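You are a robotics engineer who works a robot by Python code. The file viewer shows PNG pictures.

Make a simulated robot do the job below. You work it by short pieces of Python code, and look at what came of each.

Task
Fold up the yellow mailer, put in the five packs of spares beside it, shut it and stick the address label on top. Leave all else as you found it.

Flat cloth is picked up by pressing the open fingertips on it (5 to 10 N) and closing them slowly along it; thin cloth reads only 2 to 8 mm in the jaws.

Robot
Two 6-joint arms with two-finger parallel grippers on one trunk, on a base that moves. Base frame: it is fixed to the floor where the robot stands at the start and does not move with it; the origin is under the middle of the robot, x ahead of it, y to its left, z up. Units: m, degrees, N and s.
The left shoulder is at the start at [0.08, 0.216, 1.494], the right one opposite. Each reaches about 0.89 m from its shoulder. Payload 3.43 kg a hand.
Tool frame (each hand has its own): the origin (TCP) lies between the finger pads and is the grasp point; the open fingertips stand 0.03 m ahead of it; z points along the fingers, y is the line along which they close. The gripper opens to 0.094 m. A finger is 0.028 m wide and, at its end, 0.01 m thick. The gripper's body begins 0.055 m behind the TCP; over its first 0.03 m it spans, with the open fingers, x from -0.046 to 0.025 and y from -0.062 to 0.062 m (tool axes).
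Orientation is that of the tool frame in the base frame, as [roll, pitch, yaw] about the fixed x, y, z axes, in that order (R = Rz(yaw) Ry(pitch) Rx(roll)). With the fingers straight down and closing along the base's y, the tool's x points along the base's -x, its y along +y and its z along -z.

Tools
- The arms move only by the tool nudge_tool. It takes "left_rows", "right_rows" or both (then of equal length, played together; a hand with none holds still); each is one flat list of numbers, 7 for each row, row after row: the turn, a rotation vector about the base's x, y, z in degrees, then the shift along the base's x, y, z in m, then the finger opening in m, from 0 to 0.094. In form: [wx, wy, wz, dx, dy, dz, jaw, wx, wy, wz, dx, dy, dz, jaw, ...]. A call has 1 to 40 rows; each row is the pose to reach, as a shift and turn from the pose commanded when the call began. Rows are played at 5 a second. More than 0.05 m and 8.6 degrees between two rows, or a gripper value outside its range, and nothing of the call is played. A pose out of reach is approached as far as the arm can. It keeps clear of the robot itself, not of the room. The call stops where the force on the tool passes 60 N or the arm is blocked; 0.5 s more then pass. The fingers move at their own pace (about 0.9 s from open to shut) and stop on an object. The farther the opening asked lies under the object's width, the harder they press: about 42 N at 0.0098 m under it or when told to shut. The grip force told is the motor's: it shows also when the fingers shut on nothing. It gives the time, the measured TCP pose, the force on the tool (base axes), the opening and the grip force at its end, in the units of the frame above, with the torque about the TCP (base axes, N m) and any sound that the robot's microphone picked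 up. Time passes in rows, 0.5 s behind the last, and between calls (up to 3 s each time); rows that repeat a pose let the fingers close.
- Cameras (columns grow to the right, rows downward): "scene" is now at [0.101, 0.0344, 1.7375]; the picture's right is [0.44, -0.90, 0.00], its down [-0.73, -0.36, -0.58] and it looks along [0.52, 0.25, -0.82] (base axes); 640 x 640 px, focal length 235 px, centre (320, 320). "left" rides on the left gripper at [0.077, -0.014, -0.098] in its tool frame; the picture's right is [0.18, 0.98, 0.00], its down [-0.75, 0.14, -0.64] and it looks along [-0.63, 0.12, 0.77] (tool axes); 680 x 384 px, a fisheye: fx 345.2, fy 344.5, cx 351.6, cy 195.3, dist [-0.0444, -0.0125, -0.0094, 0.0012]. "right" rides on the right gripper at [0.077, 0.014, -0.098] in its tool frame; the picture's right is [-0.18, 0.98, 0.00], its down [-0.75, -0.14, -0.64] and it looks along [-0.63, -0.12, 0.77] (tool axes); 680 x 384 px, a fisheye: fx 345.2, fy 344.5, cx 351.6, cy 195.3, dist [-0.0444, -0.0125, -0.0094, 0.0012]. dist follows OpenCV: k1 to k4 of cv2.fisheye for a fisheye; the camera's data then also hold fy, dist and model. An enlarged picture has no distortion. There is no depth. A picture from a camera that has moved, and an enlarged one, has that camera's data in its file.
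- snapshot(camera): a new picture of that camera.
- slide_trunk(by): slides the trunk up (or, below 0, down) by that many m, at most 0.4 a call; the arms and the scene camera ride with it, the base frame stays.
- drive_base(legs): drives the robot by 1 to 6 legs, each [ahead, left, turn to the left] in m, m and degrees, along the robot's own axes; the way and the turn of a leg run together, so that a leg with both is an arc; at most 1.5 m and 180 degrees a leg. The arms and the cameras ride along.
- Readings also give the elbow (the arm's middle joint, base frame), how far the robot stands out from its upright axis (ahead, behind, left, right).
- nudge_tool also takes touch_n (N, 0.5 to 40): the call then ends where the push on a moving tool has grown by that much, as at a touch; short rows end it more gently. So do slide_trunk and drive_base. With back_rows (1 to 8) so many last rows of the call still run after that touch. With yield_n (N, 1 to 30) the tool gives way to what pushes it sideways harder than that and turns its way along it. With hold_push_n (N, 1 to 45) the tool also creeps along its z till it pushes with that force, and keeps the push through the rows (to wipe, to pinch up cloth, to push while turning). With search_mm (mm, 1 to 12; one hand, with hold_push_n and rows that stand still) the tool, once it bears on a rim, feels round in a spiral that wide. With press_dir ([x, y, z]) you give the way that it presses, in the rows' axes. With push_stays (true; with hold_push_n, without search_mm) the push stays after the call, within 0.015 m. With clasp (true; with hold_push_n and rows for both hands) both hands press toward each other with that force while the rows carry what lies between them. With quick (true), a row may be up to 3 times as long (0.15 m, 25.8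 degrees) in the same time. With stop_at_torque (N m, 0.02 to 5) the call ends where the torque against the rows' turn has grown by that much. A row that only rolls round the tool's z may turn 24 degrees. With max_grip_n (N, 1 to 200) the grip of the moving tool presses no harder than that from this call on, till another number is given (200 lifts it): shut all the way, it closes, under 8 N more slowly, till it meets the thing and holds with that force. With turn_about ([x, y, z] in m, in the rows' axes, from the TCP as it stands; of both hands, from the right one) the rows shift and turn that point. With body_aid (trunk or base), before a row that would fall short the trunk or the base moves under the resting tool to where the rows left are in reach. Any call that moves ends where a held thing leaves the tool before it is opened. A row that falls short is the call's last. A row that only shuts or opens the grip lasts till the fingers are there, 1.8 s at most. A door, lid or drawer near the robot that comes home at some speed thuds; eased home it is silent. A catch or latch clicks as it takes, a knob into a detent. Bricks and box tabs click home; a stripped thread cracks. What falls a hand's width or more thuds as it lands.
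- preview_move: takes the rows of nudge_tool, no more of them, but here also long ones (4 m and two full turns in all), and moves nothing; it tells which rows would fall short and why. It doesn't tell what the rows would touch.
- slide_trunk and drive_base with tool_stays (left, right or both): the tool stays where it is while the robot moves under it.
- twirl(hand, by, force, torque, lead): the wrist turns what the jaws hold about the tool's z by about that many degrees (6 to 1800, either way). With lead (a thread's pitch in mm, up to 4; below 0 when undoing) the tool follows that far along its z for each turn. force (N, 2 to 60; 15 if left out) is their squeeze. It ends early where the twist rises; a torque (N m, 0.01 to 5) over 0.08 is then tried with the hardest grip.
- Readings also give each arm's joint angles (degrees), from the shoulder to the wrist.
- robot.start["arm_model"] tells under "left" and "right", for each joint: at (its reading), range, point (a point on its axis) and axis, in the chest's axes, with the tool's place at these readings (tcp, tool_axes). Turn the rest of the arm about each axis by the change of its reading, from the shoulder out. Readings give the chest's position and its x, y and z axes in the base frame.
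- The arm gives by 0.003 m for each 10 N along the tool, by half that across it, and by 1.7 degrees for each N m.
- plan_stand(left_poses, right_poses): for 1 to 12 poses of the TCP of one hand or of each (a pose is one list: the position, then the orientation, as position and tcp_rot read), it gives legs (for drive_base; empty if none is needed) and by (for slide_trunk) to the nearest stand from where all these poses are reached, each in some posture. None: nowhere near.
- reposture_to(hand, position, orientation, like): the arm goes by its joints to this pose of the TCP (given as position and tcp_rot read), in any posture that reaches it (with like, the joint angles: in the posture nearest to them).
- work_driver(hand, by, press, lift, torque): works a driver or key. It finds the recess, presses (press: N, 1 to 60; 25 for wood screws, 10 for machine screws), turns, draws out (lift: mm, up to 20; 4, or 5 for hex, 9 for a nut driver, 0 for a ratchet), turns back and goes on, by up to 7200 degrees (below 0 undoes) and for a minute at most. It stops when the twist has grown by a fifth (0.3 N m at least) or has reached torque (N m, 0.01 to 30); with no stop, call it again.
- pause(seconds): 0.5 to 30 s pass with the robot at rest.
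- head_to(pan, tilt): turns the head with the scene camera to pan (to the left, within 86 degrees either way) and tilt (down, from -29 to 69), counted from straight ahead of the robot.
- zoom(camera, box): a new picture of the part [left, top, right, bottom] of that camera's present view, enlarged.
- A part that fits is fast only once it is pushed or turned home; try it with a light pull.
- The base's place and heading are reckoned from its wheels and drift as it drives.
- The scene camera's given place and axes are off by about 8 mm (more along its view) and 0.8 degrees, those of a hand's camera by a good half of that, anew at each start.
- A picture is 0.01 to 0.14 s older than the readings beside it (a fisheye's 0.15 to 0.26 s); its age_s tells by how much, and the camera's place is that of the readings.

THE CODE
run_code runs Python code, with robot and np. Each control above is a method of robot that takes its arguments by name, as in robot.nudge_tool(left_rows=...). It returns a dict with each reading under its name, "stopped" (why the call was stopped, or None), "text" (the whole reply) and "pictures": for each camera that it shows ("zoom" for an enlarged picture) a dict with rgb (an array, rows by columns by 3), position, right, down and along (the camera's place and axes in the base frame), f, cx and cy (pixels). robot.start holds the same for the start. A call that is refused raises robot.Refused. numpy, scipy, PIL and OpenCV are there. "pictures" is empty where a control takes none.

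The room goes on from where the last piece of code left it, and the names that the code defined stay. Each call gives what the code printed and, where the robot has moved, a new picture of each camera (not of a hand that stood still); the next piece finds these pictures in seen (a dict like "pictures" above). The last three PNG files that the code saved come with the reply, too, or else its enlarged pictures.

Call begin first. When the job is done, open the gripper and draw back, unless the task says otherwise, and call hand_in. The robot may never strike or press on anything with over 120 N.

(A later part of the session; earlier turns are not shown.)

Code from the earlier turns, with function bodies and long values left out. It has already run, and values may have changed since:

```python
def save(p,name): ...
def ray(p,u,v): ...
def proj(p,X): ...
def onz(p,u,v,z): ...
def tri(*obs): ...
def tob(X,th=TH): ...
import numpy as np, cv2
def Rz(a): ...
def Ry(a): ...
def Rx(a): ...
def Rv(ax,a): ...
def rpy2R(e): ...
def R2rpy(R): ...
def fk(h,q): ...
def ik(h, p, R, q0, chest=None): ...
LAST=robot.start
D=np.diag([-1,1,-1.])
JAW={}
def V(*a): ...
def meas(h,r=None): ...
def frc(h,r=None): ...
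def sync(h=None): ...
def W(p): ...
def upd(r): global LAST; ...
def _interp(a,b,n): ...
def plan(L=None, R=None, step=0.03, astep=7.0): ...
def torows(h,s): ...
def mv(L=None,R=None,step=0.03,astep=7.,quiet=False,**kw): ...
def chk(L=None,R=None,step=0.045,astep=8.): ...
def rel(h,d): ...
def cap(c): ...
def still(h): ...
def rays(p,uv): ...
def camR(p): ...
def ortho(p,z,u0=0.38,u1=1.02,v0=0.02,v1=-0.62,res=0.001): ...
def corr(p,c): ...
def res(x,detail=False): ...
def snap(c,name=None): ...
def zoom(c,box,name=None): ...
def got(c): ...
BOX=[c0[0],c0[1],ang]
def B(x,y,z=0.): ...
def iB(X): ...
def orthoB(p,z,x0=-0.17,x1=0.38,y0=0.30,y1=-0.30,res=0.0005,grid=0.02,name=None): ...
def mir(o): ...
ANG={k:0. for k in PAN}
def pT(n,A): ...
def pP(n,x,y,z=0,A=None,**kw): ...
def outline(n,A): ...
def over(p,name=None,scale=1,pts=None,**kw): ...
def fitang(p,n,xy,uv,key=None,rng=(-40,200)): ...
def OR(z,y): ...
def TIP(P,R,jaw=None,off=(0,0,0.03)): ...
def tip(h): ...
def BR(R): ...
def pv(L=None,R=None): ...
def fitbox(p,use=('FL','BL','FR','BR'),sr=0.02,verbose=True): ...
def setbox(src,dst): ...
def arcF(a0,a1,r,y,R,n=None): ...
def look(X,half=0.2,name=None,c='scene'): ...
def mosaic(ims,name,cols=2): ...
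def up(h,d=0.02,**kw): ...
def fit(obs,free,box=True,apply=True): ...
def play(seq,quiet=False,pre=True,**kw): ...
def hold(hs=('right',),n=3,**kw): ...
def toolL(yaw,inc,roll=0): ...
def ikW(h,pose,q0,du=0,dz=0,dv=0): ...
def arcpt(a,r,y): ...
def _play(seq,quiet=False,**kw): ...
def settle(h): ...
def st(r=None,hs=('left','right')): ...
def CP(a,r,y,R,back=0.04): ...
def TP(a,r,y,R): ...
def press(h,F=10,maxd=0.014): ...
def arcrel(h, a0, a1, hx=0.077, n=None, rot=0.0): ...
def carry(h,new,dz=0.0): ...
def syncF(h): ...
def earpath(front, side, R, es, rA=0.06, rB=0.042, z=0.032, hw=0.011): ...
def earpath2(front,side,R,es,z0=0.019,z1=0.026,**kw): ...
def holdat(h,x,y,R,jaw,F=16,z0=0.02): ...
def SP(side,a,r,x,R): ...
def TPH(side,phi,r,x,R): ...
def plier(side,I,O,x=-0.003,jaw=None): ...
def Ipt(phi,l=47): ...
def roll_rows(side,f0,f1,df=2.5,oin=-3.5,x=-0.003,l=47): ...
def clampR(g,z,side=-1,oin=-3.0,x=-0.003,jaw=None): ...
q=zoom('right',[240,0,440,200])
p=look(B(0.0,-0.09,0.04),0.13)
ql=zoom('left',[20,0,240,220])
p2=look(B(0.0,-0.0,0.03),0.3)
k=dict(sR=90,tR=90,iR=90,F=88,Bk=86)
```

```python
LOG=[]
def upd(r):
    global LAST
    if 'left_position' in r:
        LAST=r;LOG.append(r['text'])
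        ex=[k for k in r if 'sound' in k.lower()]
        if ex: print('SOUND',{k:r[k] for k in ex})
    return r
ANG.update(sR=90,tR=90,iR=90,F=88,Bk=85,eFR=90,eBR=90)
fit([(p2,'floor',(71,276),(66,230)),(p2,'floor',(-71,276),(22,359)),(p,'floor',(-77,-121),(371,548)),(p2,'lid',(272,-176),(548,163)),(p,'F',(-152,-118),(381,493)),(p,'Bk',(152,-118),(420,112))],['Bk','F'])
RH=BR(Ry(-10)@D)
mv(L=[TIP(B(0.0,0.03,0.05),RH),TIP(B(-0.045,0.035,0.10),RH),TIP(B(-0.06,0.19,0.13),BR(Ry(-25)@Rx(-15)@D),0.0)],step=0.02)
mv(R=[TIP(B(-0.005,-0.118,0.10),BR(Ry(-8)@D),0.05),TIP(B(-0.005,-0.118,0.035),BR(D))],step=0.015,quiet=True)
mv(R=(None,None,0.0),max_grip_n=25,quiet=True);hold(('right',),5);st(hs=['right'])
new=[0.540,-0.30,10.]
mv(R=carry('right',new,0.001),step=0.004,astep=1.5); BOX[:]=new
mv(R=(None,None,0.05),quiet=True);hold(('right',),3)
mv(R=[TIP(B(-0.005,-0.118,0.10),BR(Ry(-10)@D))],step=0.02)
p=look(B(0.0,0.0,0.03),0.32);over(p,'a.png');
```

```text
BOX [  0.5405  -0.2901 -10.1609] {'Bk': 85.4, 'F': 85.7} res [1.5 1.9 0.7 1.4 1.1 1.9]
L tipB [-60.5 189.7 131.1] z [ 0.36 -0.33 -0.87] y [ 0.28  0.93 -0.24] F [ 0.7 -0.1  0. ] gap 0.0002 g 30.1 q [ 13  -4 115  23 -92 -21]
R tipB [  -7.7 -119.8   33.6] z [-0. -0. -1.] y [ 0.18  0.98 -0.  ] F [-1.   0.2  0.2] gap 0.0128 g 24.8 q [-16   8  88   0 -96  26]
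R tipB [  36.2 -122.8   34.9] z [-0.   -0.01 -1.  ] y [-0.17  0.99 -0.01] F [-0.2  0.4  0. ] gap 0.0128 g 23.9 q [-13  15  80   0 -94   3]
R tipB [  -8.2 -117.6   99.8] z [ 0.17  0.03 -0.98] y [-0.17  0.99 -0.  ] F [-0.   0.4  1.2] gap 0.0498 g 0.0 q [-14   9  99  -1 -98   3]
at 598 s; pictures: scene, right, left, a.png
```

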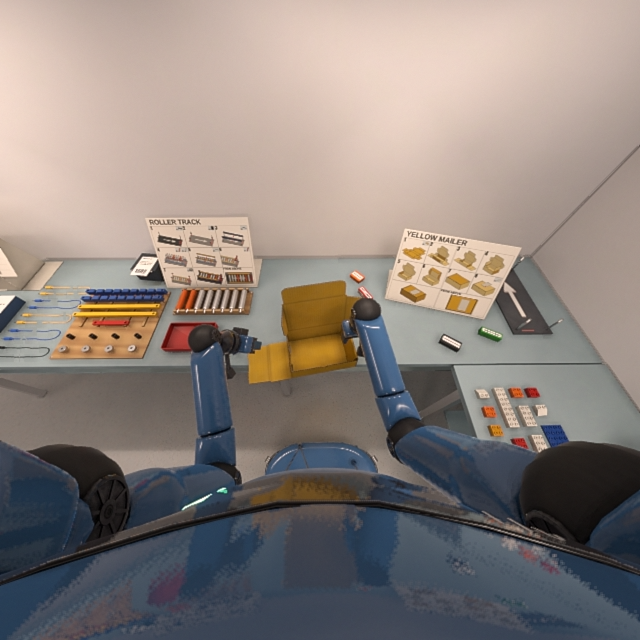

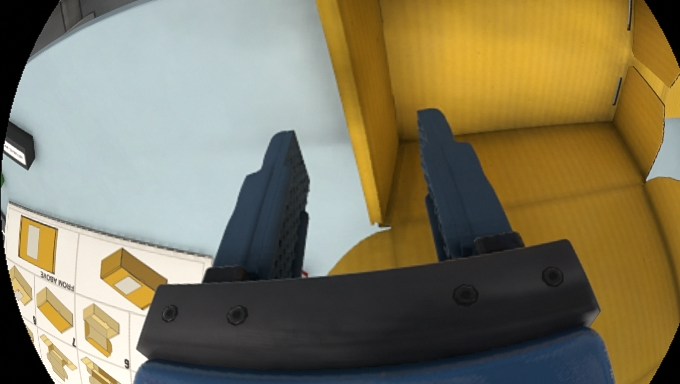

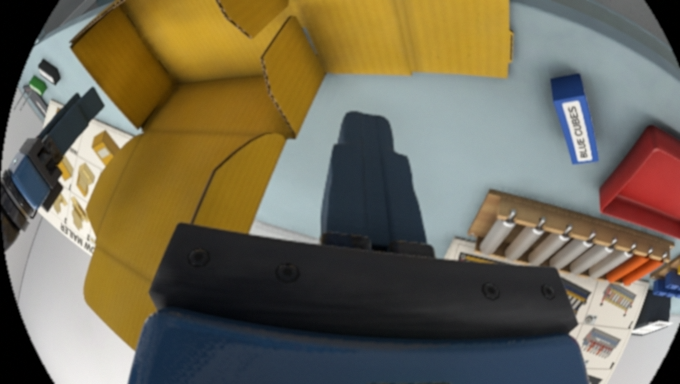

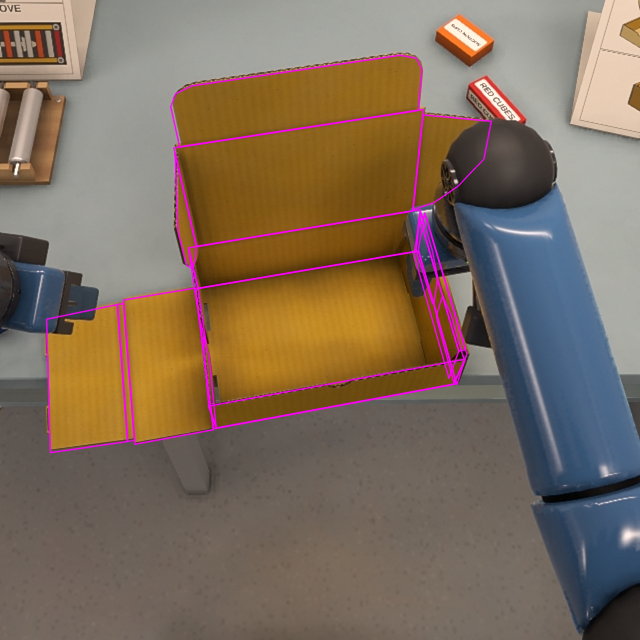

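```python
fit([(p,'floor',(71,276),(47,320)),(p,'floor',(-71,276),(52,449)),(p,'floor',(-77,-121),(458,383)),(p,'floor',(-77,121),(215,428)),(p,'floor',(40.5,114.2),(207,316))],[])
RH=BR(Ry(-10)@D)
mv(R=[TIP(B(0.0,-0.032,0.10),RH,0.088),TIP(B(0.005,-0.032,0.04),RH)],step=0.02,quiet=True)
holdat('right',0.005,-0.032,RH,0.088,F=28)
Ru=BR(toolL(-12,28,0))
def wingpt(w):
    s,c=np.sin(np.radians(w)),np.cos(np.radians(w));hx=0.090+0.033*np.clip((60-w)/70,0,1)
    return TIP(B(hx-0.050*s-0.005*c,0.110+0.050*c-0.005*s-0.009*max(s,0),0.160),Ru)
Lw=[TIP(B(-0.03,0.17,0.15),Ru),TIP(B(-0.02,0.092,0.16),Ru),wingpt(92)]
L2=[wingpt(w) for w in np.arange(84,-22,-6)]
chk(L=Lw+L2);pv(L=Lw+L2)
```

```text
BOX [ 0.5408 -0.3017  9.9653] {} res [2.4 2.1 0.6 0.8 1.3]
right press [-2.3 -4.  26.4] tip [  2.6 -30.7   6.3]
left 28 bad [] qend [ -5.  -5. 103.  -5. -36.   6.] min [-34. -31. 103. -41. -83. -20.] max [ 11.  -5. 124.  22. -32.  47.] maxstep 23.0
every row is in reach
at 609 s; pictures: scene, right
```

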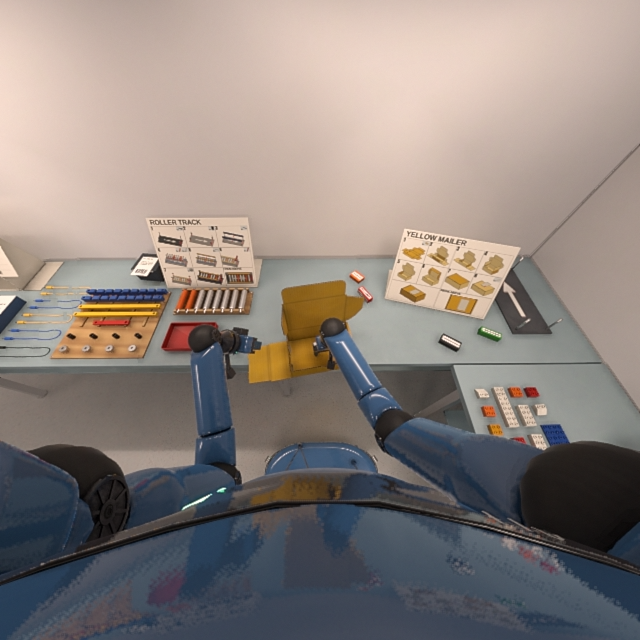

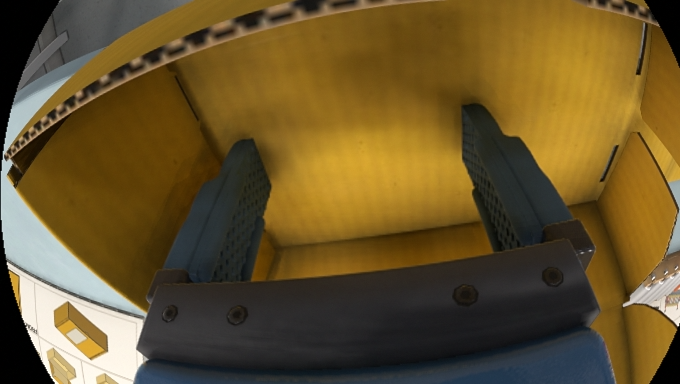

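```python
mv(L=Lw,step=0.015)
mv(L=L2,step=0.005);hold(('left',),4)
p1=look(B(0.05,0.08,0.1),0.2);q1=cap('left')
mv(L=[TIP(B(0.09,0.16,0.16),Ru),TIP(B(0.02,0.165,0.16),Ru)],step=0.008)
p=look(B(0.05,0.08,0.1),0.2);q=cap('left');mosaic([over(p1,lid=-20,wL=-20),over(q1,lid=-20,wL=-20),over(p,wL=3),over(q,wL=3)],'a.png')
```

```text
L tipB [ 41.8  93.6 160.2] z [ 0.88 -0.03 -0.47] y [ 0.03  1.   -0.  ] F [-0.1 -0.2  0.5] gap 0.0002 g 30.5 q [-24 -14 112 -31 -42  36]
L tipB [133.2 158.  160.7] z [ 0.88 -0.03 -0.47] y [ 0.03  1.   -0.  ] F [-0.8  0.5 -1.1] gap 0.0002 g 30.0 q [ -5  -6 104  -6 -36   6]
L tipB [ 20.4 164.7 160.3] z [ 0.88 -0.03 -0.47] y [ 0.03  1.   -0.  ] F [ 0.9  0.3 -0.4] gap 0.0002 g 31.0 q [-12 -23 118 -16 -35  19]
at 625 s; pictures: scene, left, a.png
```

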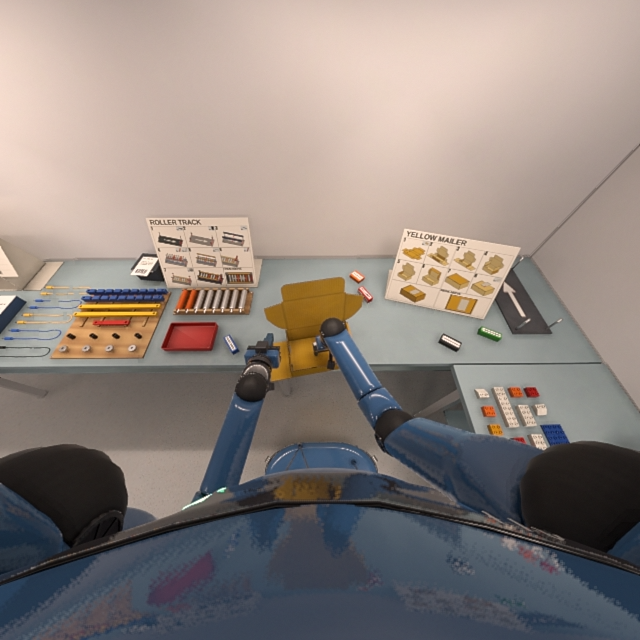

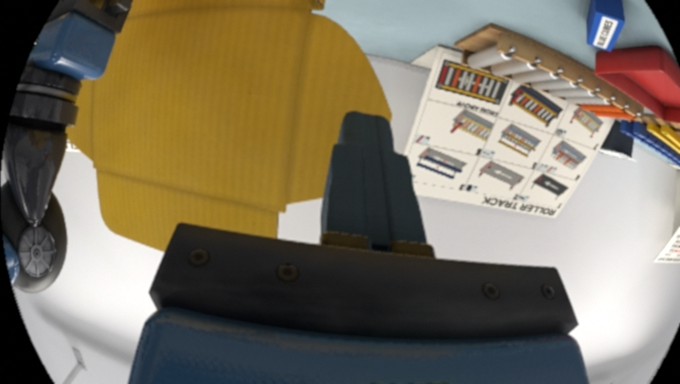

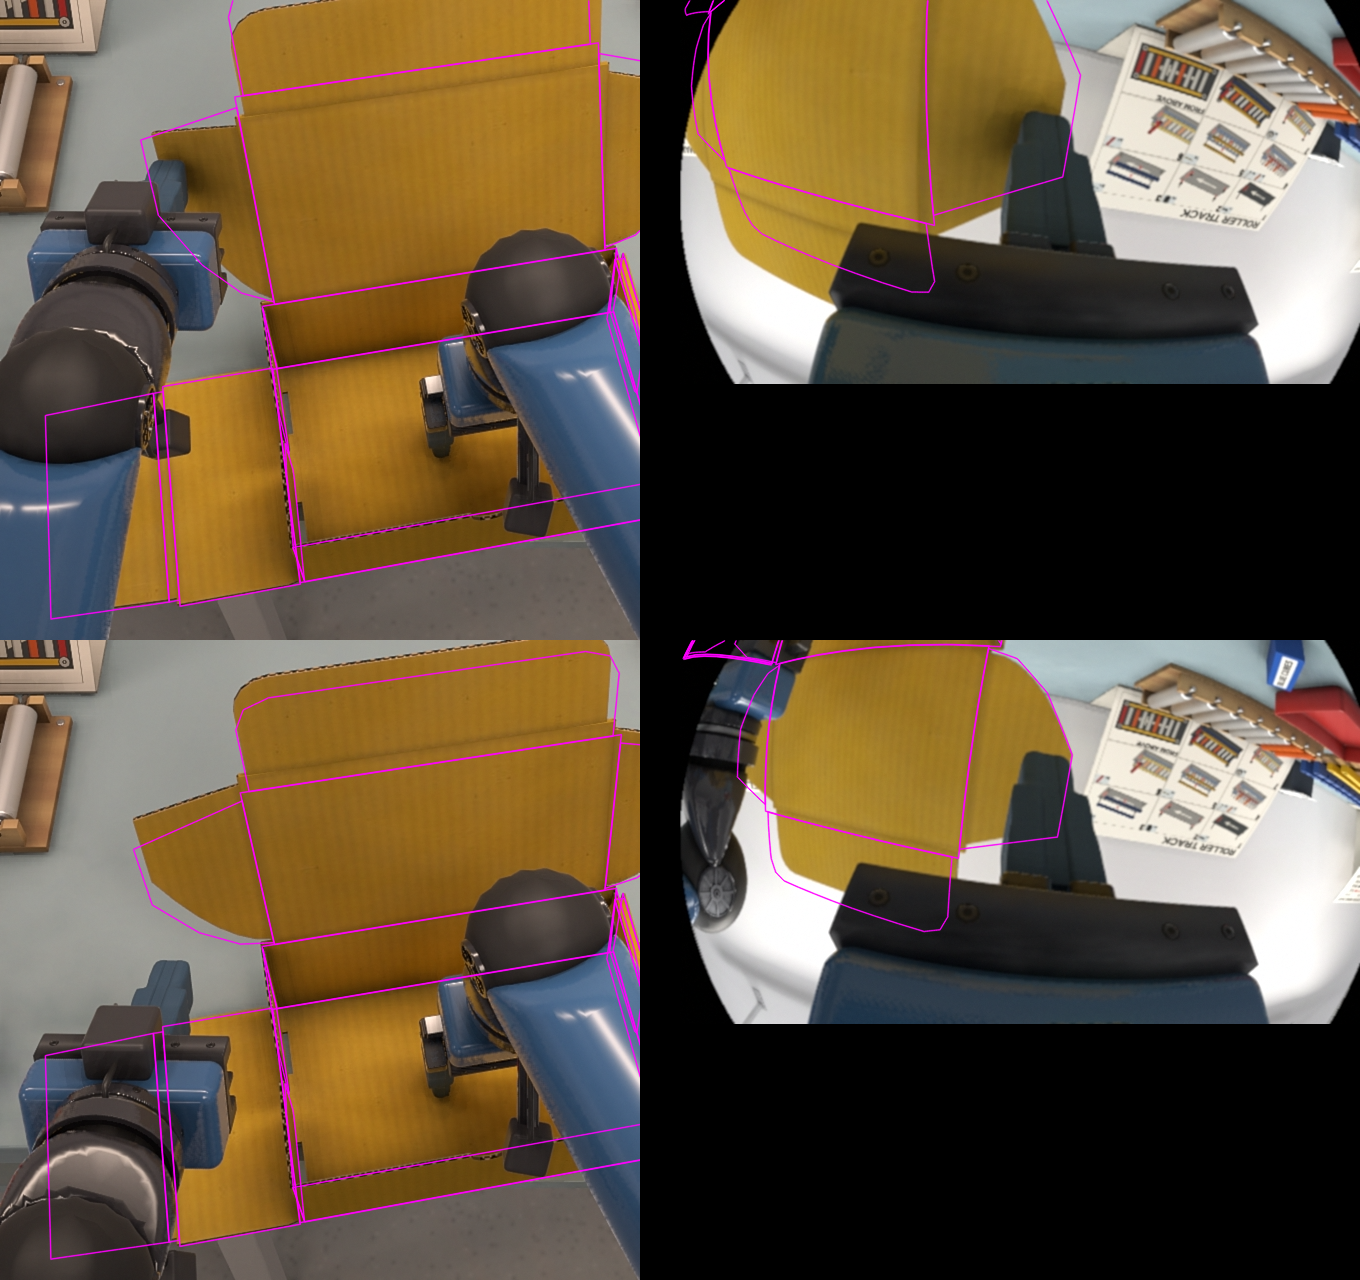

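```python
ANG.update(wL=-5,lid=-3)
Re=BR(toolL(-85,32,-90))
Lw=[TIP(B(0.0,0.20,0.12),BR(toolL(-45,32,-40))),TIP(B(-0.024,0.17,0.06),Re),TIP(B(-0.024,0.145,0.028),Re)]
chk(L=Lw);mv(L=Lw,step=0.015,quiet=True)
mv(L=earpath2(True,1,Re,np.arange(91,134,6),z1=0.026),step=0.004)
mv(L=earpath2(True,1,Re,[120,108,95])+[TIP(B(-0.024,0.145,0.028),Re),TIP(B(0.024,0.145,0.028),Re)],step=0.006,quiet=True)
mv(L=earpath2(False,1,Re,np.arange(91,134,6),z1=0.026),step=0.004)
mv(L=earpath2(False,1,Re,[120,108,95])+[TIP(B(0.02,0.16,0.035),Re)],step=0.006,quiet=True)
p=look(B(0.0,0.1,0.03),0.13);q=cap('right');mosaic([p['rgb'],over(p),over(q)],'a.png')
```

```text
left 12 bad [] qend [ 20.   1.  75.  58. -86. -14.] min [ -4. -23.  75.   5. -93. -29.] max [ 24.   1. 118.  58. -36.   1.] maxstep 18.0
L tipB [-33.   94.1  26. ] z [ 0.22 -0.82 -0.53] y [-0.14  0.51 -0.85] F [1.2 0.6 0. ] gap 0.0002 g 30.5 q [ 11  -1  78  59 -79 -10]
L tipB [34.9 94.  24.9] z [ 0.22 -0.82 -0.53] y [-0.13  0.51 -0.85] F [-0.5  1.  -0.6] gap 0.0002 g 30.2 q [ 11  10  63  60 -78 -12]
at 645 s; pictures: scene, left, a.png
```

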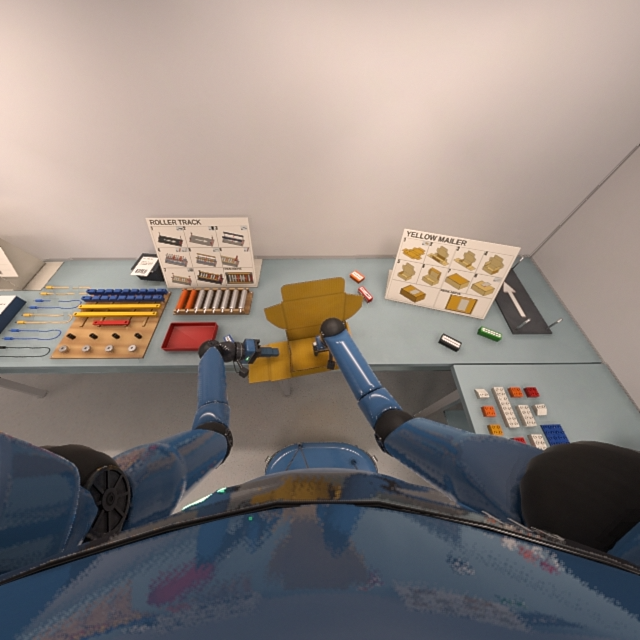

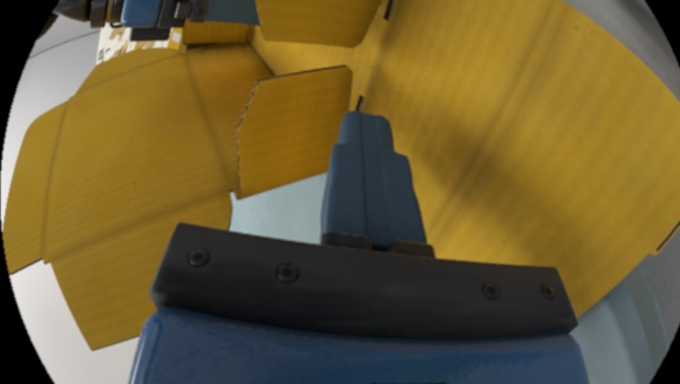

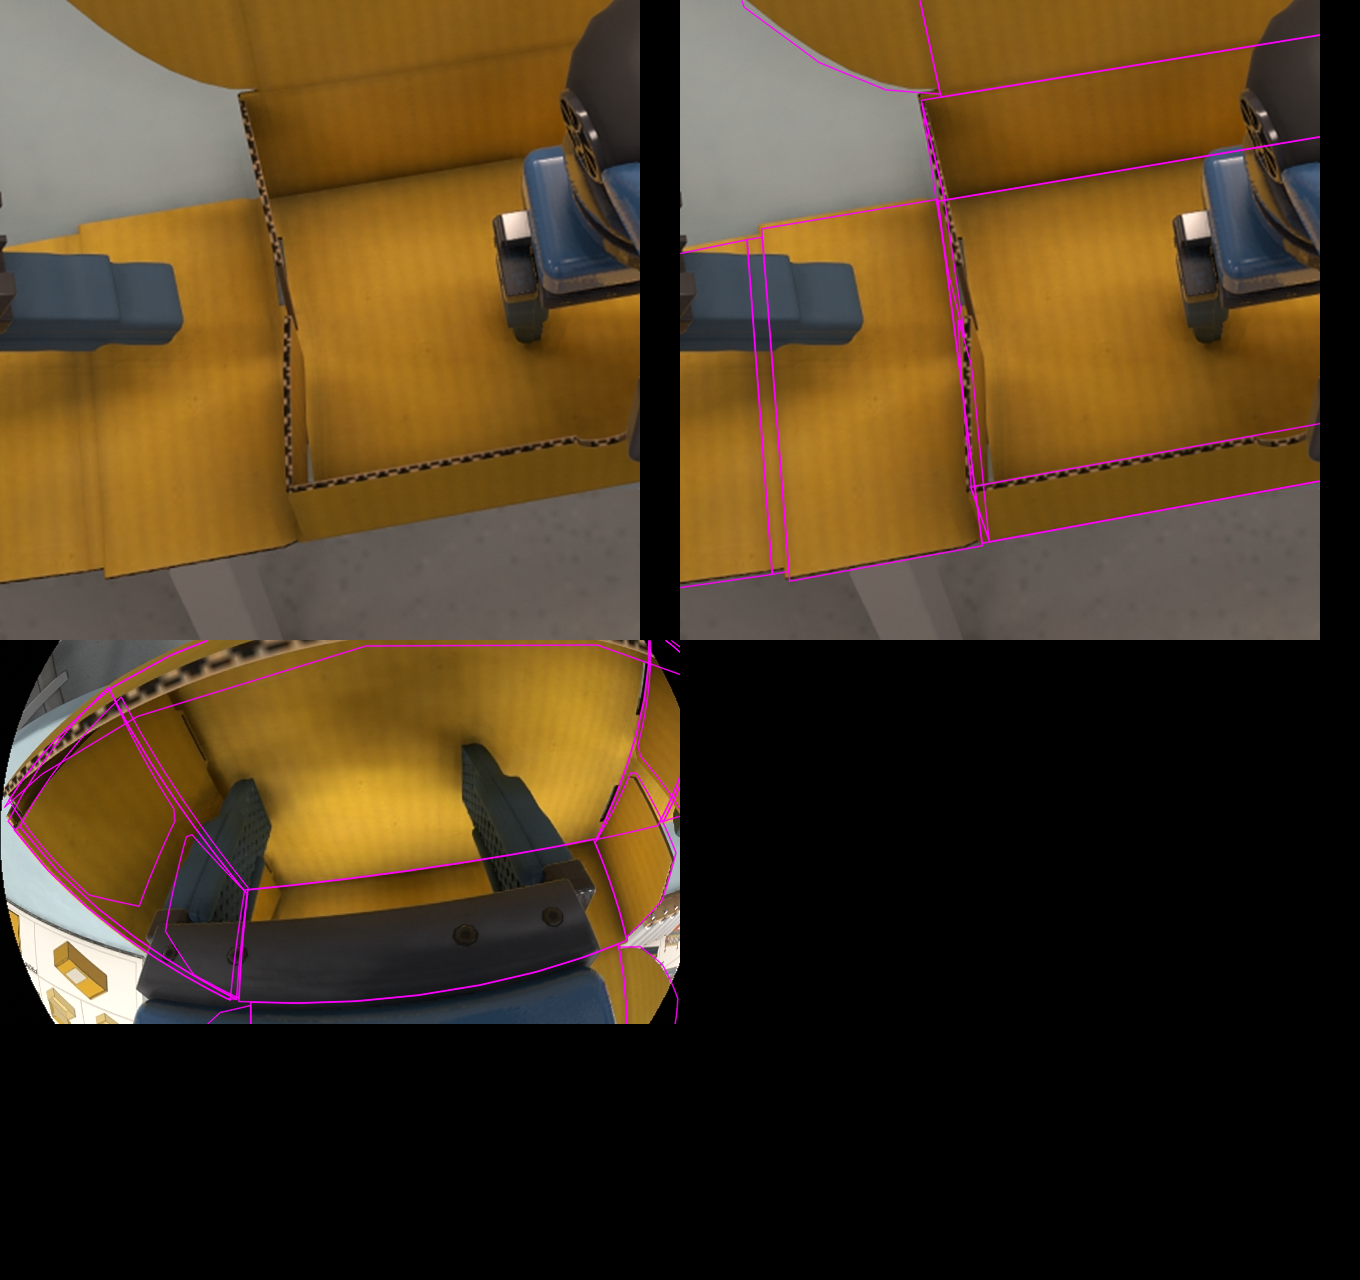

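```python
ANG.update(eFL=95,eBL=95,Bk=84.5,F=85.5)
Rs=BR(toolL(-72,26,-90))
Lw=[TIP(B(-0.03,0.22,0.09),Rs),TIP(B(-0.045,0.297,0.06),Rs),TIP(B(-0.045,0.297,-0.022),Rs),TIP(B(-0.045,0.257,-0.027),Rs)]
L2=[SP(1,a,0.136,-0.045,Rs) for a in np.arange(-5,42,5)]+[SP(1,a,0.136-0.005*(a-45)/45,-0.045,Rs) for a in np.arange(45,91,5)]+[TPH(1,f,0.055,-0.045,Rs) for f in (10,20,30,40)]
chk(L=Lw+L2);pv(L=Lw+L2)
mv(L=Lw[:2],step=0.02,quiet=True);mv(L=Lw[2:],step=0.007)
mv(L=L2,step=0.005);st(hs=['right'])
p=look(B(0.0,0.10,0.06),0.17);q=cap('left');k=dict(sL=90,tL=27,iL=23);mosaic([over(p,**k),over(q,**k)],'a.png')
```

```text
left 32 bad [] qend [ 10. -13. 102.  63. -73.   8.] min [  10.  -13.   52.   58. -102.  -35.] max [ 48.   8. 105.  64. -73.   8.] maxstep 15.0
every row is in reach
L tipB [-44.8 257.5 -28.9] z [ 0.42 -0.79 -0.44] y [-0.21  0.39 -0.9 ] F [ 0.7 -0.6  0.1] gap 0.0002 g 29.7 q [ 43   4  56  61 -88 -33]
L tipB [-45.2  84.1 119.7] z [ 0.42 -0.79 -0.44] y [-0.2   0.39 -0.9 ] F [-0.2  3.5 -0.2] gap 0.0002 g 30.0 q [ 10 -13 103  63 -73   8]
R tipB [  3.4 -31.2   5.8] z [ 0.17  0.03 -0.98] y [-0.17  0.99  0.  ] F [-2.8 -3.5 26.5] gap 0.0881 g 0.0 q [-24  13  76  -2 -79  15]
at 666 s; pictures: scene, left, a.png
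```

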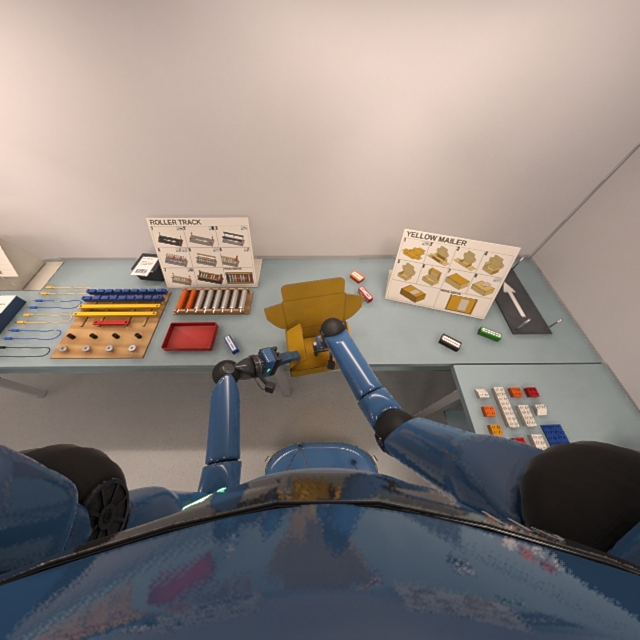

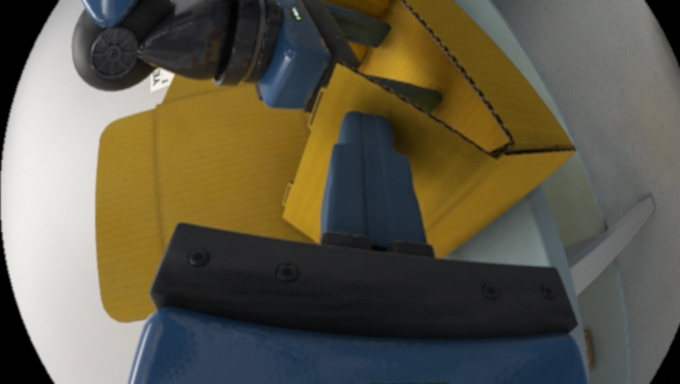

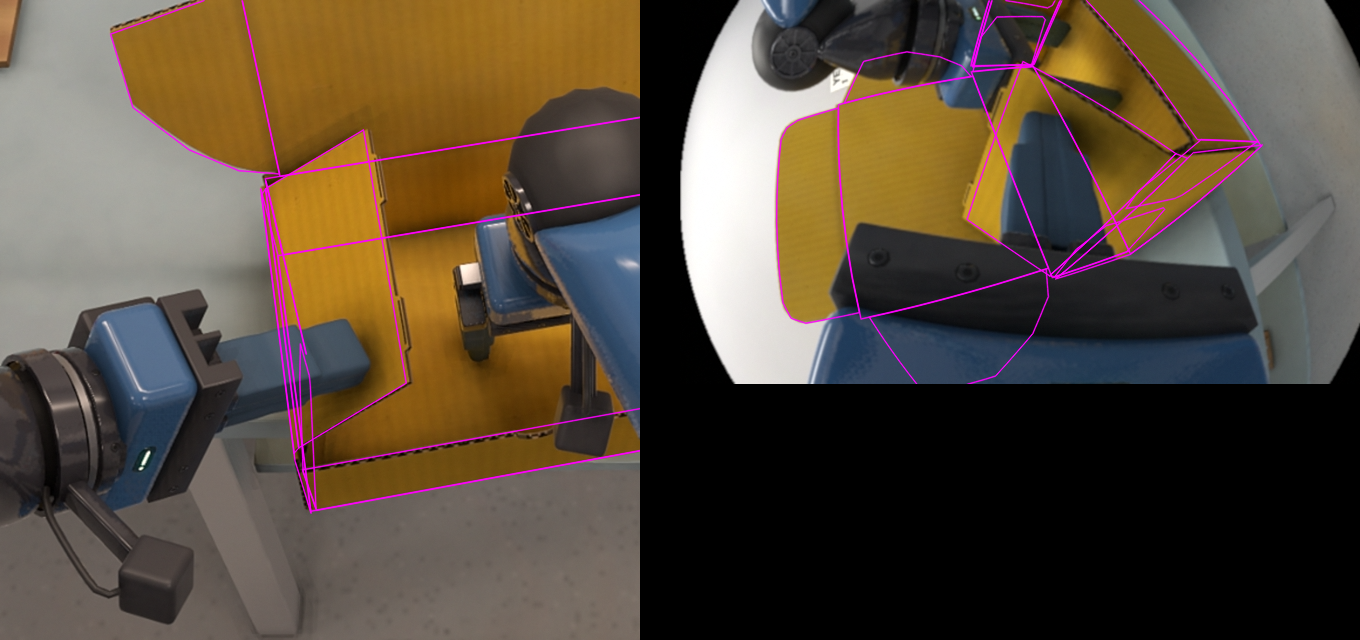

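```python
mv(L=[TPH(1,f,0.055,-0.045,Rs) for f in (25,10)]+[SP(1,a,0.131,-0.045,Rs) for a in np.arange(88,44,-8)]+[TIP(B(-0.03,0.24,0.10),Rs)],step=0.008,quiet=True)
mv(L=[plier(1,(-100,122),(-121,44)),plier(1,(-75,123),(-96,45))],step=0.01,max_grip_n=38);hold(('left',),3)
mv(L=[plier(1,(-20,128),(-41,50)),plier(1,(17,128),(-4,50))],step=0.004,quiet=True)
mv(L=roll_rows(1,22.5,90),step=0.006)
p1=look(B(0.0,0.10,0.06),0.17)
mv(L=roll_rows(1,92.5,140),step=0.006);st(hs=['right'])
p=look(B(0.0,0.10,0.06),0.17);q=cap('left');qr=cap('right');mosaic([over(p1,sL=90,tL=50,iL=40),over(p,sL=90,tL=77,iL=63),q['rgb'],qr['rgb']],'a.png')
```

```text
L tipB [ -1.7 204.3  83.2] z [ 0.17 -0.95 -0.26] y [-0.05  0.26 -0.96] F [-0.4  0.5  0. ] gap 0.0806 g 0.0 q [  31   12   60   68 -104  -24]
L tipB [-2.4 95.8 68.1] z [ 0.09 -0.51 -0.86] y [-0.15  0.84 -0.52] F [-0.9  1.3  1.4] gap 0.0654 g 0.1 q [  0   4  93  30 -90  13]
L tipB [  0.7 106.9  44.4] z [ 0. -0. -1.] y [-0.18  0.98 -0.  ] F [ 0.3  1.3 -0.9] gap 0.0398 g 2.0 q [-15  10  88   0 -98  26]
  > stopped in row 20 (left hand): the held thing left the tool; the commanded pose is now the measured one
R tipB [  7.1 -31.4   6.5] z [ 0.17  0.03 -0.99] y [-0.17  0.99 -0.  ] F [ 0.  -0.9  3.2] gap 0.0881 g 0.1 q [-24  13  77  -2 -80  15]
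  > stopped in row 20 (left hand): the held thing left the tool; the commanded pose is now the measured one
at 691 s; pictures: scene, left, a.png
```

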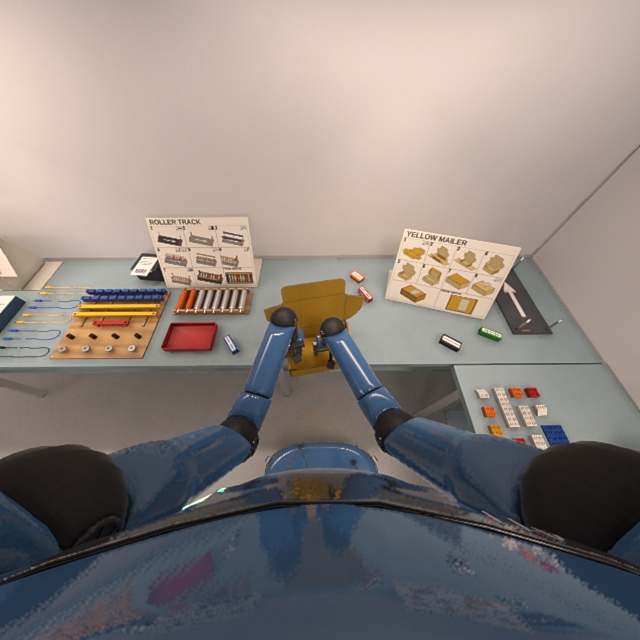

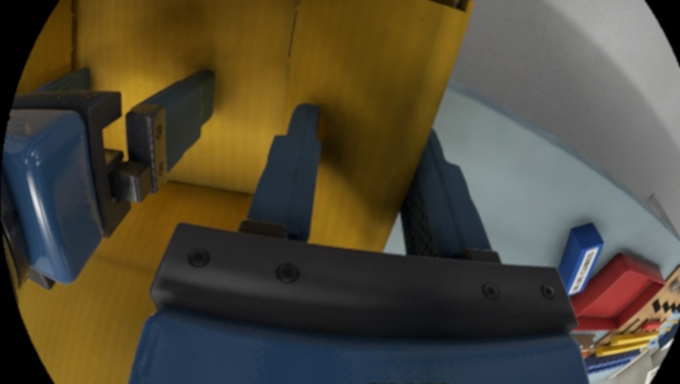

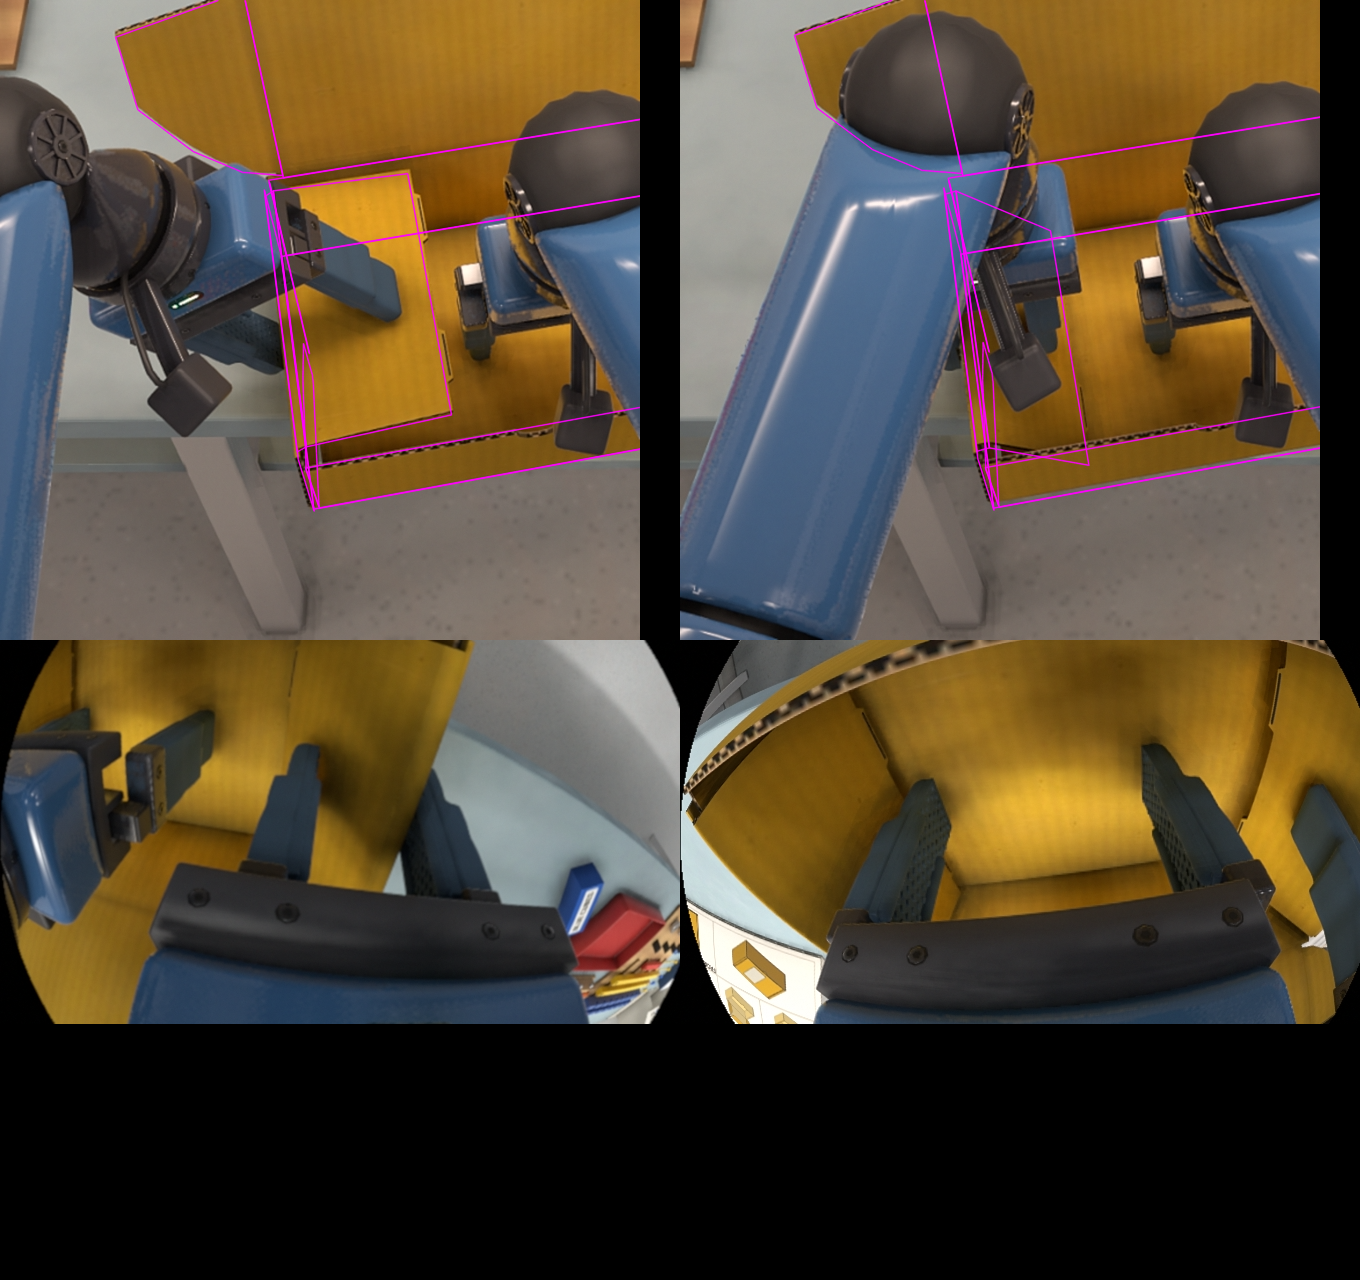

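```python
hold(('left','right'),3);syncF('right');syncF('left');press('right',22,maxd=0.02)
BOX[:2]=B(0.003,0.001,0)[:2]
mv(L=[clampR(0.040,0.030,1,jaw=JAW['left']),clampR(0.040,0.017,1,jaw=JAW['left'])],step=0.002)
for g,j in ((0.035,0.035),(0.031,0.029),(0.026,0.022),(0.021,0.015),(0.016,0.008),(0.013,0.003)):
    r=mv(L=clampR(g,0.017,1,jaw=j),step=0.002,quiet=True,max_grip_n=38);st(r,['left'])
    if r['stopped']: print('stop');syncF('right')
    r=hold(('left',),2);st(r,['left'])
st(hs=['right'])
q=zoom('right',[480,0,680,220]);q2=zoom('left',[260,0,460,200]);mosaic([q['rgb'],q2['rgb']],'a.png')
```

```text
!! off by right [ 0.0027 -0.0005  0.0112]
right press [-2.9 -3.6 20.8] tip [  5.1 -31.7   5.3]
L tipB [ -2.8 103.9  18.5] z [ 0.  0. -1.] y [-0.18  0.98  0.  ] F [ 1.2 -0.3  0.8] gap 0.0412 g 0.2 q [-15  10  82   0 -93  26]
L tipB [ -3.  106.8  18. ] z [ 0. -0. -1.] y [-0.17  0.98 -0.  ] F [-0.7 -3.  -1. ] gap 0.0354 g 0.8 q [-15  10  83   0 -93  25]
L tipB [ -3.  106.8  18.1] z [ 0. -0. -1.] y [-0.17  0.98 -0.  ] F [ 0.  -2.   0.3] gap 0.0354 g 0.8 q [-15  10  83   0 -93  25]
L tipB [ -3.2 108.1  17.7] z [ 0.   -0.01 -1.  ] y [-0.17  0.98 -0.01] F [ 1.3 -1.3 -0.3] gap 0.0306 g 5.3 q [-14  10  83   0 -93  25]
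L tipB [ -3.2 108.1  17.7] z [ 0.   -0.01 -1.  ] y [-0.17  0.98 -0.01] F [ 2.8 -1.8  0.6] gap 0.0306 g 5.5 q [-14  10  83   0 -93  25]
L tipB [ -3.1 110.4  20.2] z [ 0.01 -0.02 -1.  ] y [-0.17  0.98 -0.02] F [-0.2 -2.6  3.4] gap 0.0257 g 16.5 q [-14  10  84   1 -92  24]
L tipB [ -3.1 110.4  20.2] z [ 0.01 -0.02 -1.  ] y [-0.17  0.98 -0.02] F [-1.2 -0.9  2.5] gap 0.0257 g 16.5 q [-14  10  84   1 -92  24]
L tipB [ -3.5 111.7  19.3] z [ 0.01 -0.03 -1.  ] y [-0.17  0.98 -0.03] F [-0.4 -2.9  3.7] gap 0.0206 g 20.2 q [-13   9  84   2 -92  24]
L tipB [ -3.5 111.8  19.3] z [ 0.01 -0.03 -1.  ] y [-0.17  0.98 -0.03] F [-0.  -2.9  2.6] gap 0.0205 g 20.5 q [-13   9  84   2 -93  24]
L tipB [ -2.7 113.9  20.6] z [ 0.01 -0.02 -1.  ] y [-0.18  0.98 -0.02] F [-1.4 -2.5  4.8] gap 0.016 g 32.4 q [-13   9  84   1 -93  24]
L tipB [ -2.7 113.9  20.6] z [ 0.01 -0.02 -1.  ] y [-0.18  0.98 -0.02] F [-1.5 -2.6  3.9] gap 0.0159 g 32.2 q [-13   9  84   1 -93  24]
L tipB [ -3.4 115.7  19.9] z [ 0.01 -0.02 -1.  ] y [-0.17  0.98 -0.02] F [ 1.1 -3.8  4. ] gap 0.0153 g 31.1 q [-13   9  84   1 -93  24]
L tipB [ -3.4 115.9  19.8] z [ 0.01 -0.02 -1.  ] y [-0.17  0.98 -0.02] F [ 1.1 -3.6  4.4] gap 0.0154 g 30.0 q [-13   9  84   1 -93  24]
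R tipB [  2.3 -32.8   5.4] z [ 0.17  0.03 -0.98] y [-0.17  0.99 -0.  ] F [-1.8 -2.4 21.1] gap 0.0876 g 0.1 q [-24  13  76  -2 -79  15]
at 708 s; pictures: scene, left, a.png
```

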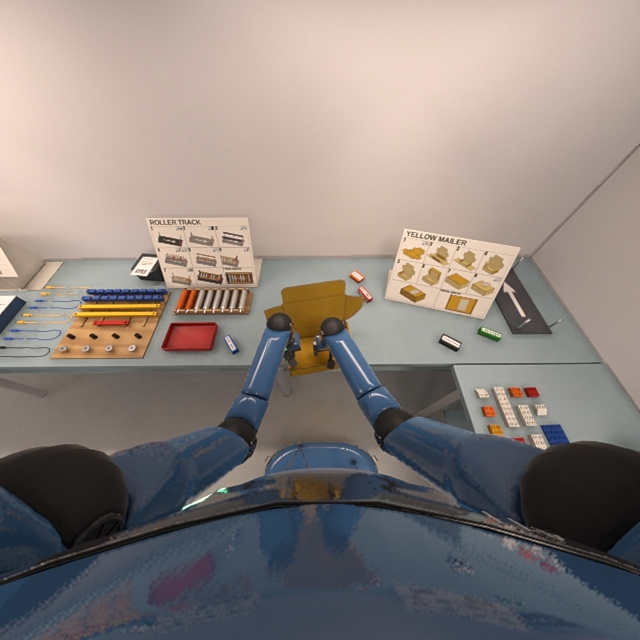

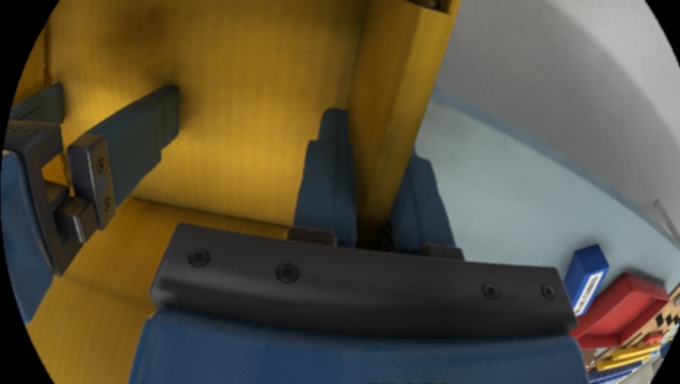

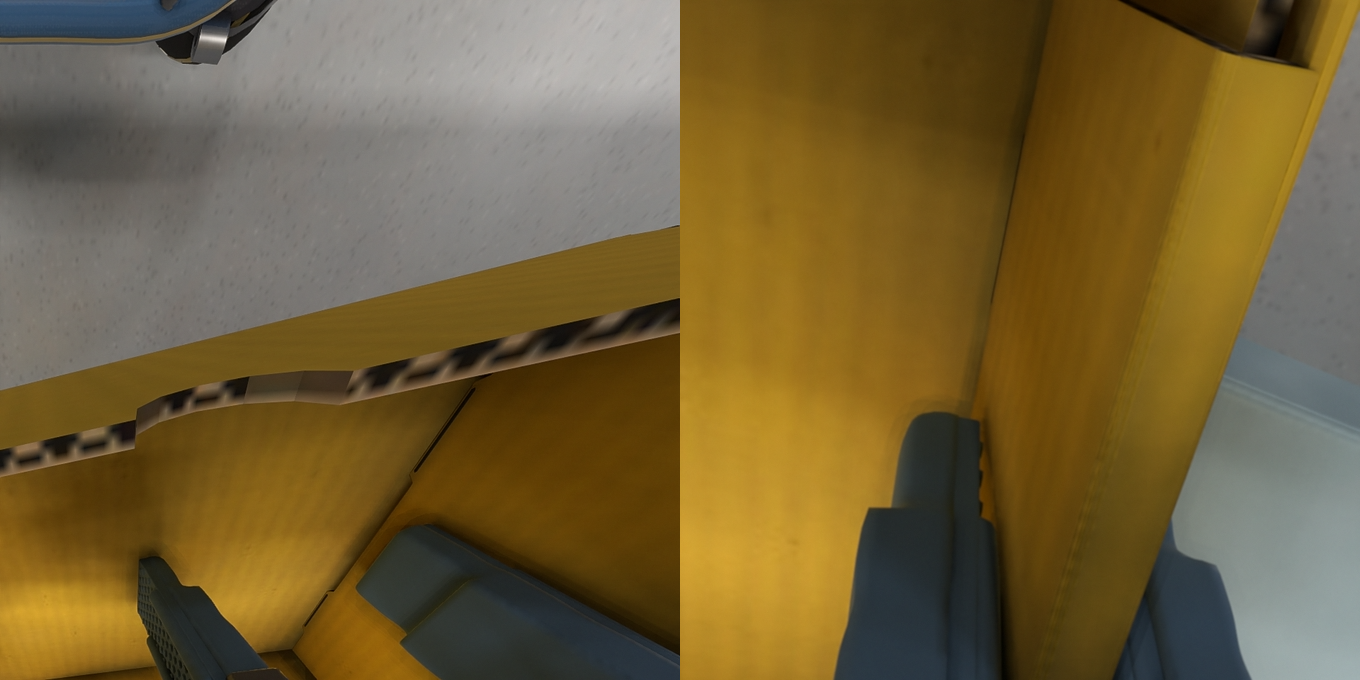

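```python
mv(L=clampR(0.019,0.019,1,oin=-4,jaw=0.023),step=0.002,quiet=True);hold(('left',),3);st(hs=['left'])
mv(L=clampR(0.019,0.011,1,oin=-4,jaw=0.023),step=0.002)
r=mv(L=clampR(0.014,0.012,1,jaw=0.0),step=0.002,max_grip_n=200);r=hold(('left',),4);st(r)
q=zoom('right',[480,0,680,220]);q2=zoom('left',[260,0,460,200]);mosaic([q['rgb'],q2['rgb']],'a.png')
```

```text
L tipB [ -4.5 116.7  21.1] z [-0.  0. -1.] y [-0.17  0.99  0.  ] F [-0.5  0.5  1. ] gap 0.0231 g 0.1 q [-14   9  84   0 -94  24]
L tipB [ -3.  115.8  13.2] z [-0. -0. -1.] y [-0.17  0.99 -0.  ] F [-0.2  0.9 -0.4] gap 0.0231 g 0.0 q [-14   9  82   0 -92  24]
L tipB [ -2.8 116.8  12.5] z [ 0. -0. -1.] y [-0.17  0.99 -0.  ] F [ 0.3 -1.9 -0.4] gap 0.0128 g 41.8 q [-14   9  83   0 -92  24]
L tipB [ -2.7 116.9  12.5] z [ 0.  0. -1.] y [-0.17  0.99 -0.  ] F [ 0.2 -0.9  0.1] gap 0.0129 g 41.8 q [-14   9  83   0 -92  24]
R tipB [  2.4 -32.5   5.4] z [ 0.17  0.03 -0.98] y [-0.17  0.99 -0.  ] F [-2.  -2.  20.7] gap 0.0877 g 0.0 q [-24  13  76  -2 -79  15]
at 713 s; pictures: scene, left, a.png
```

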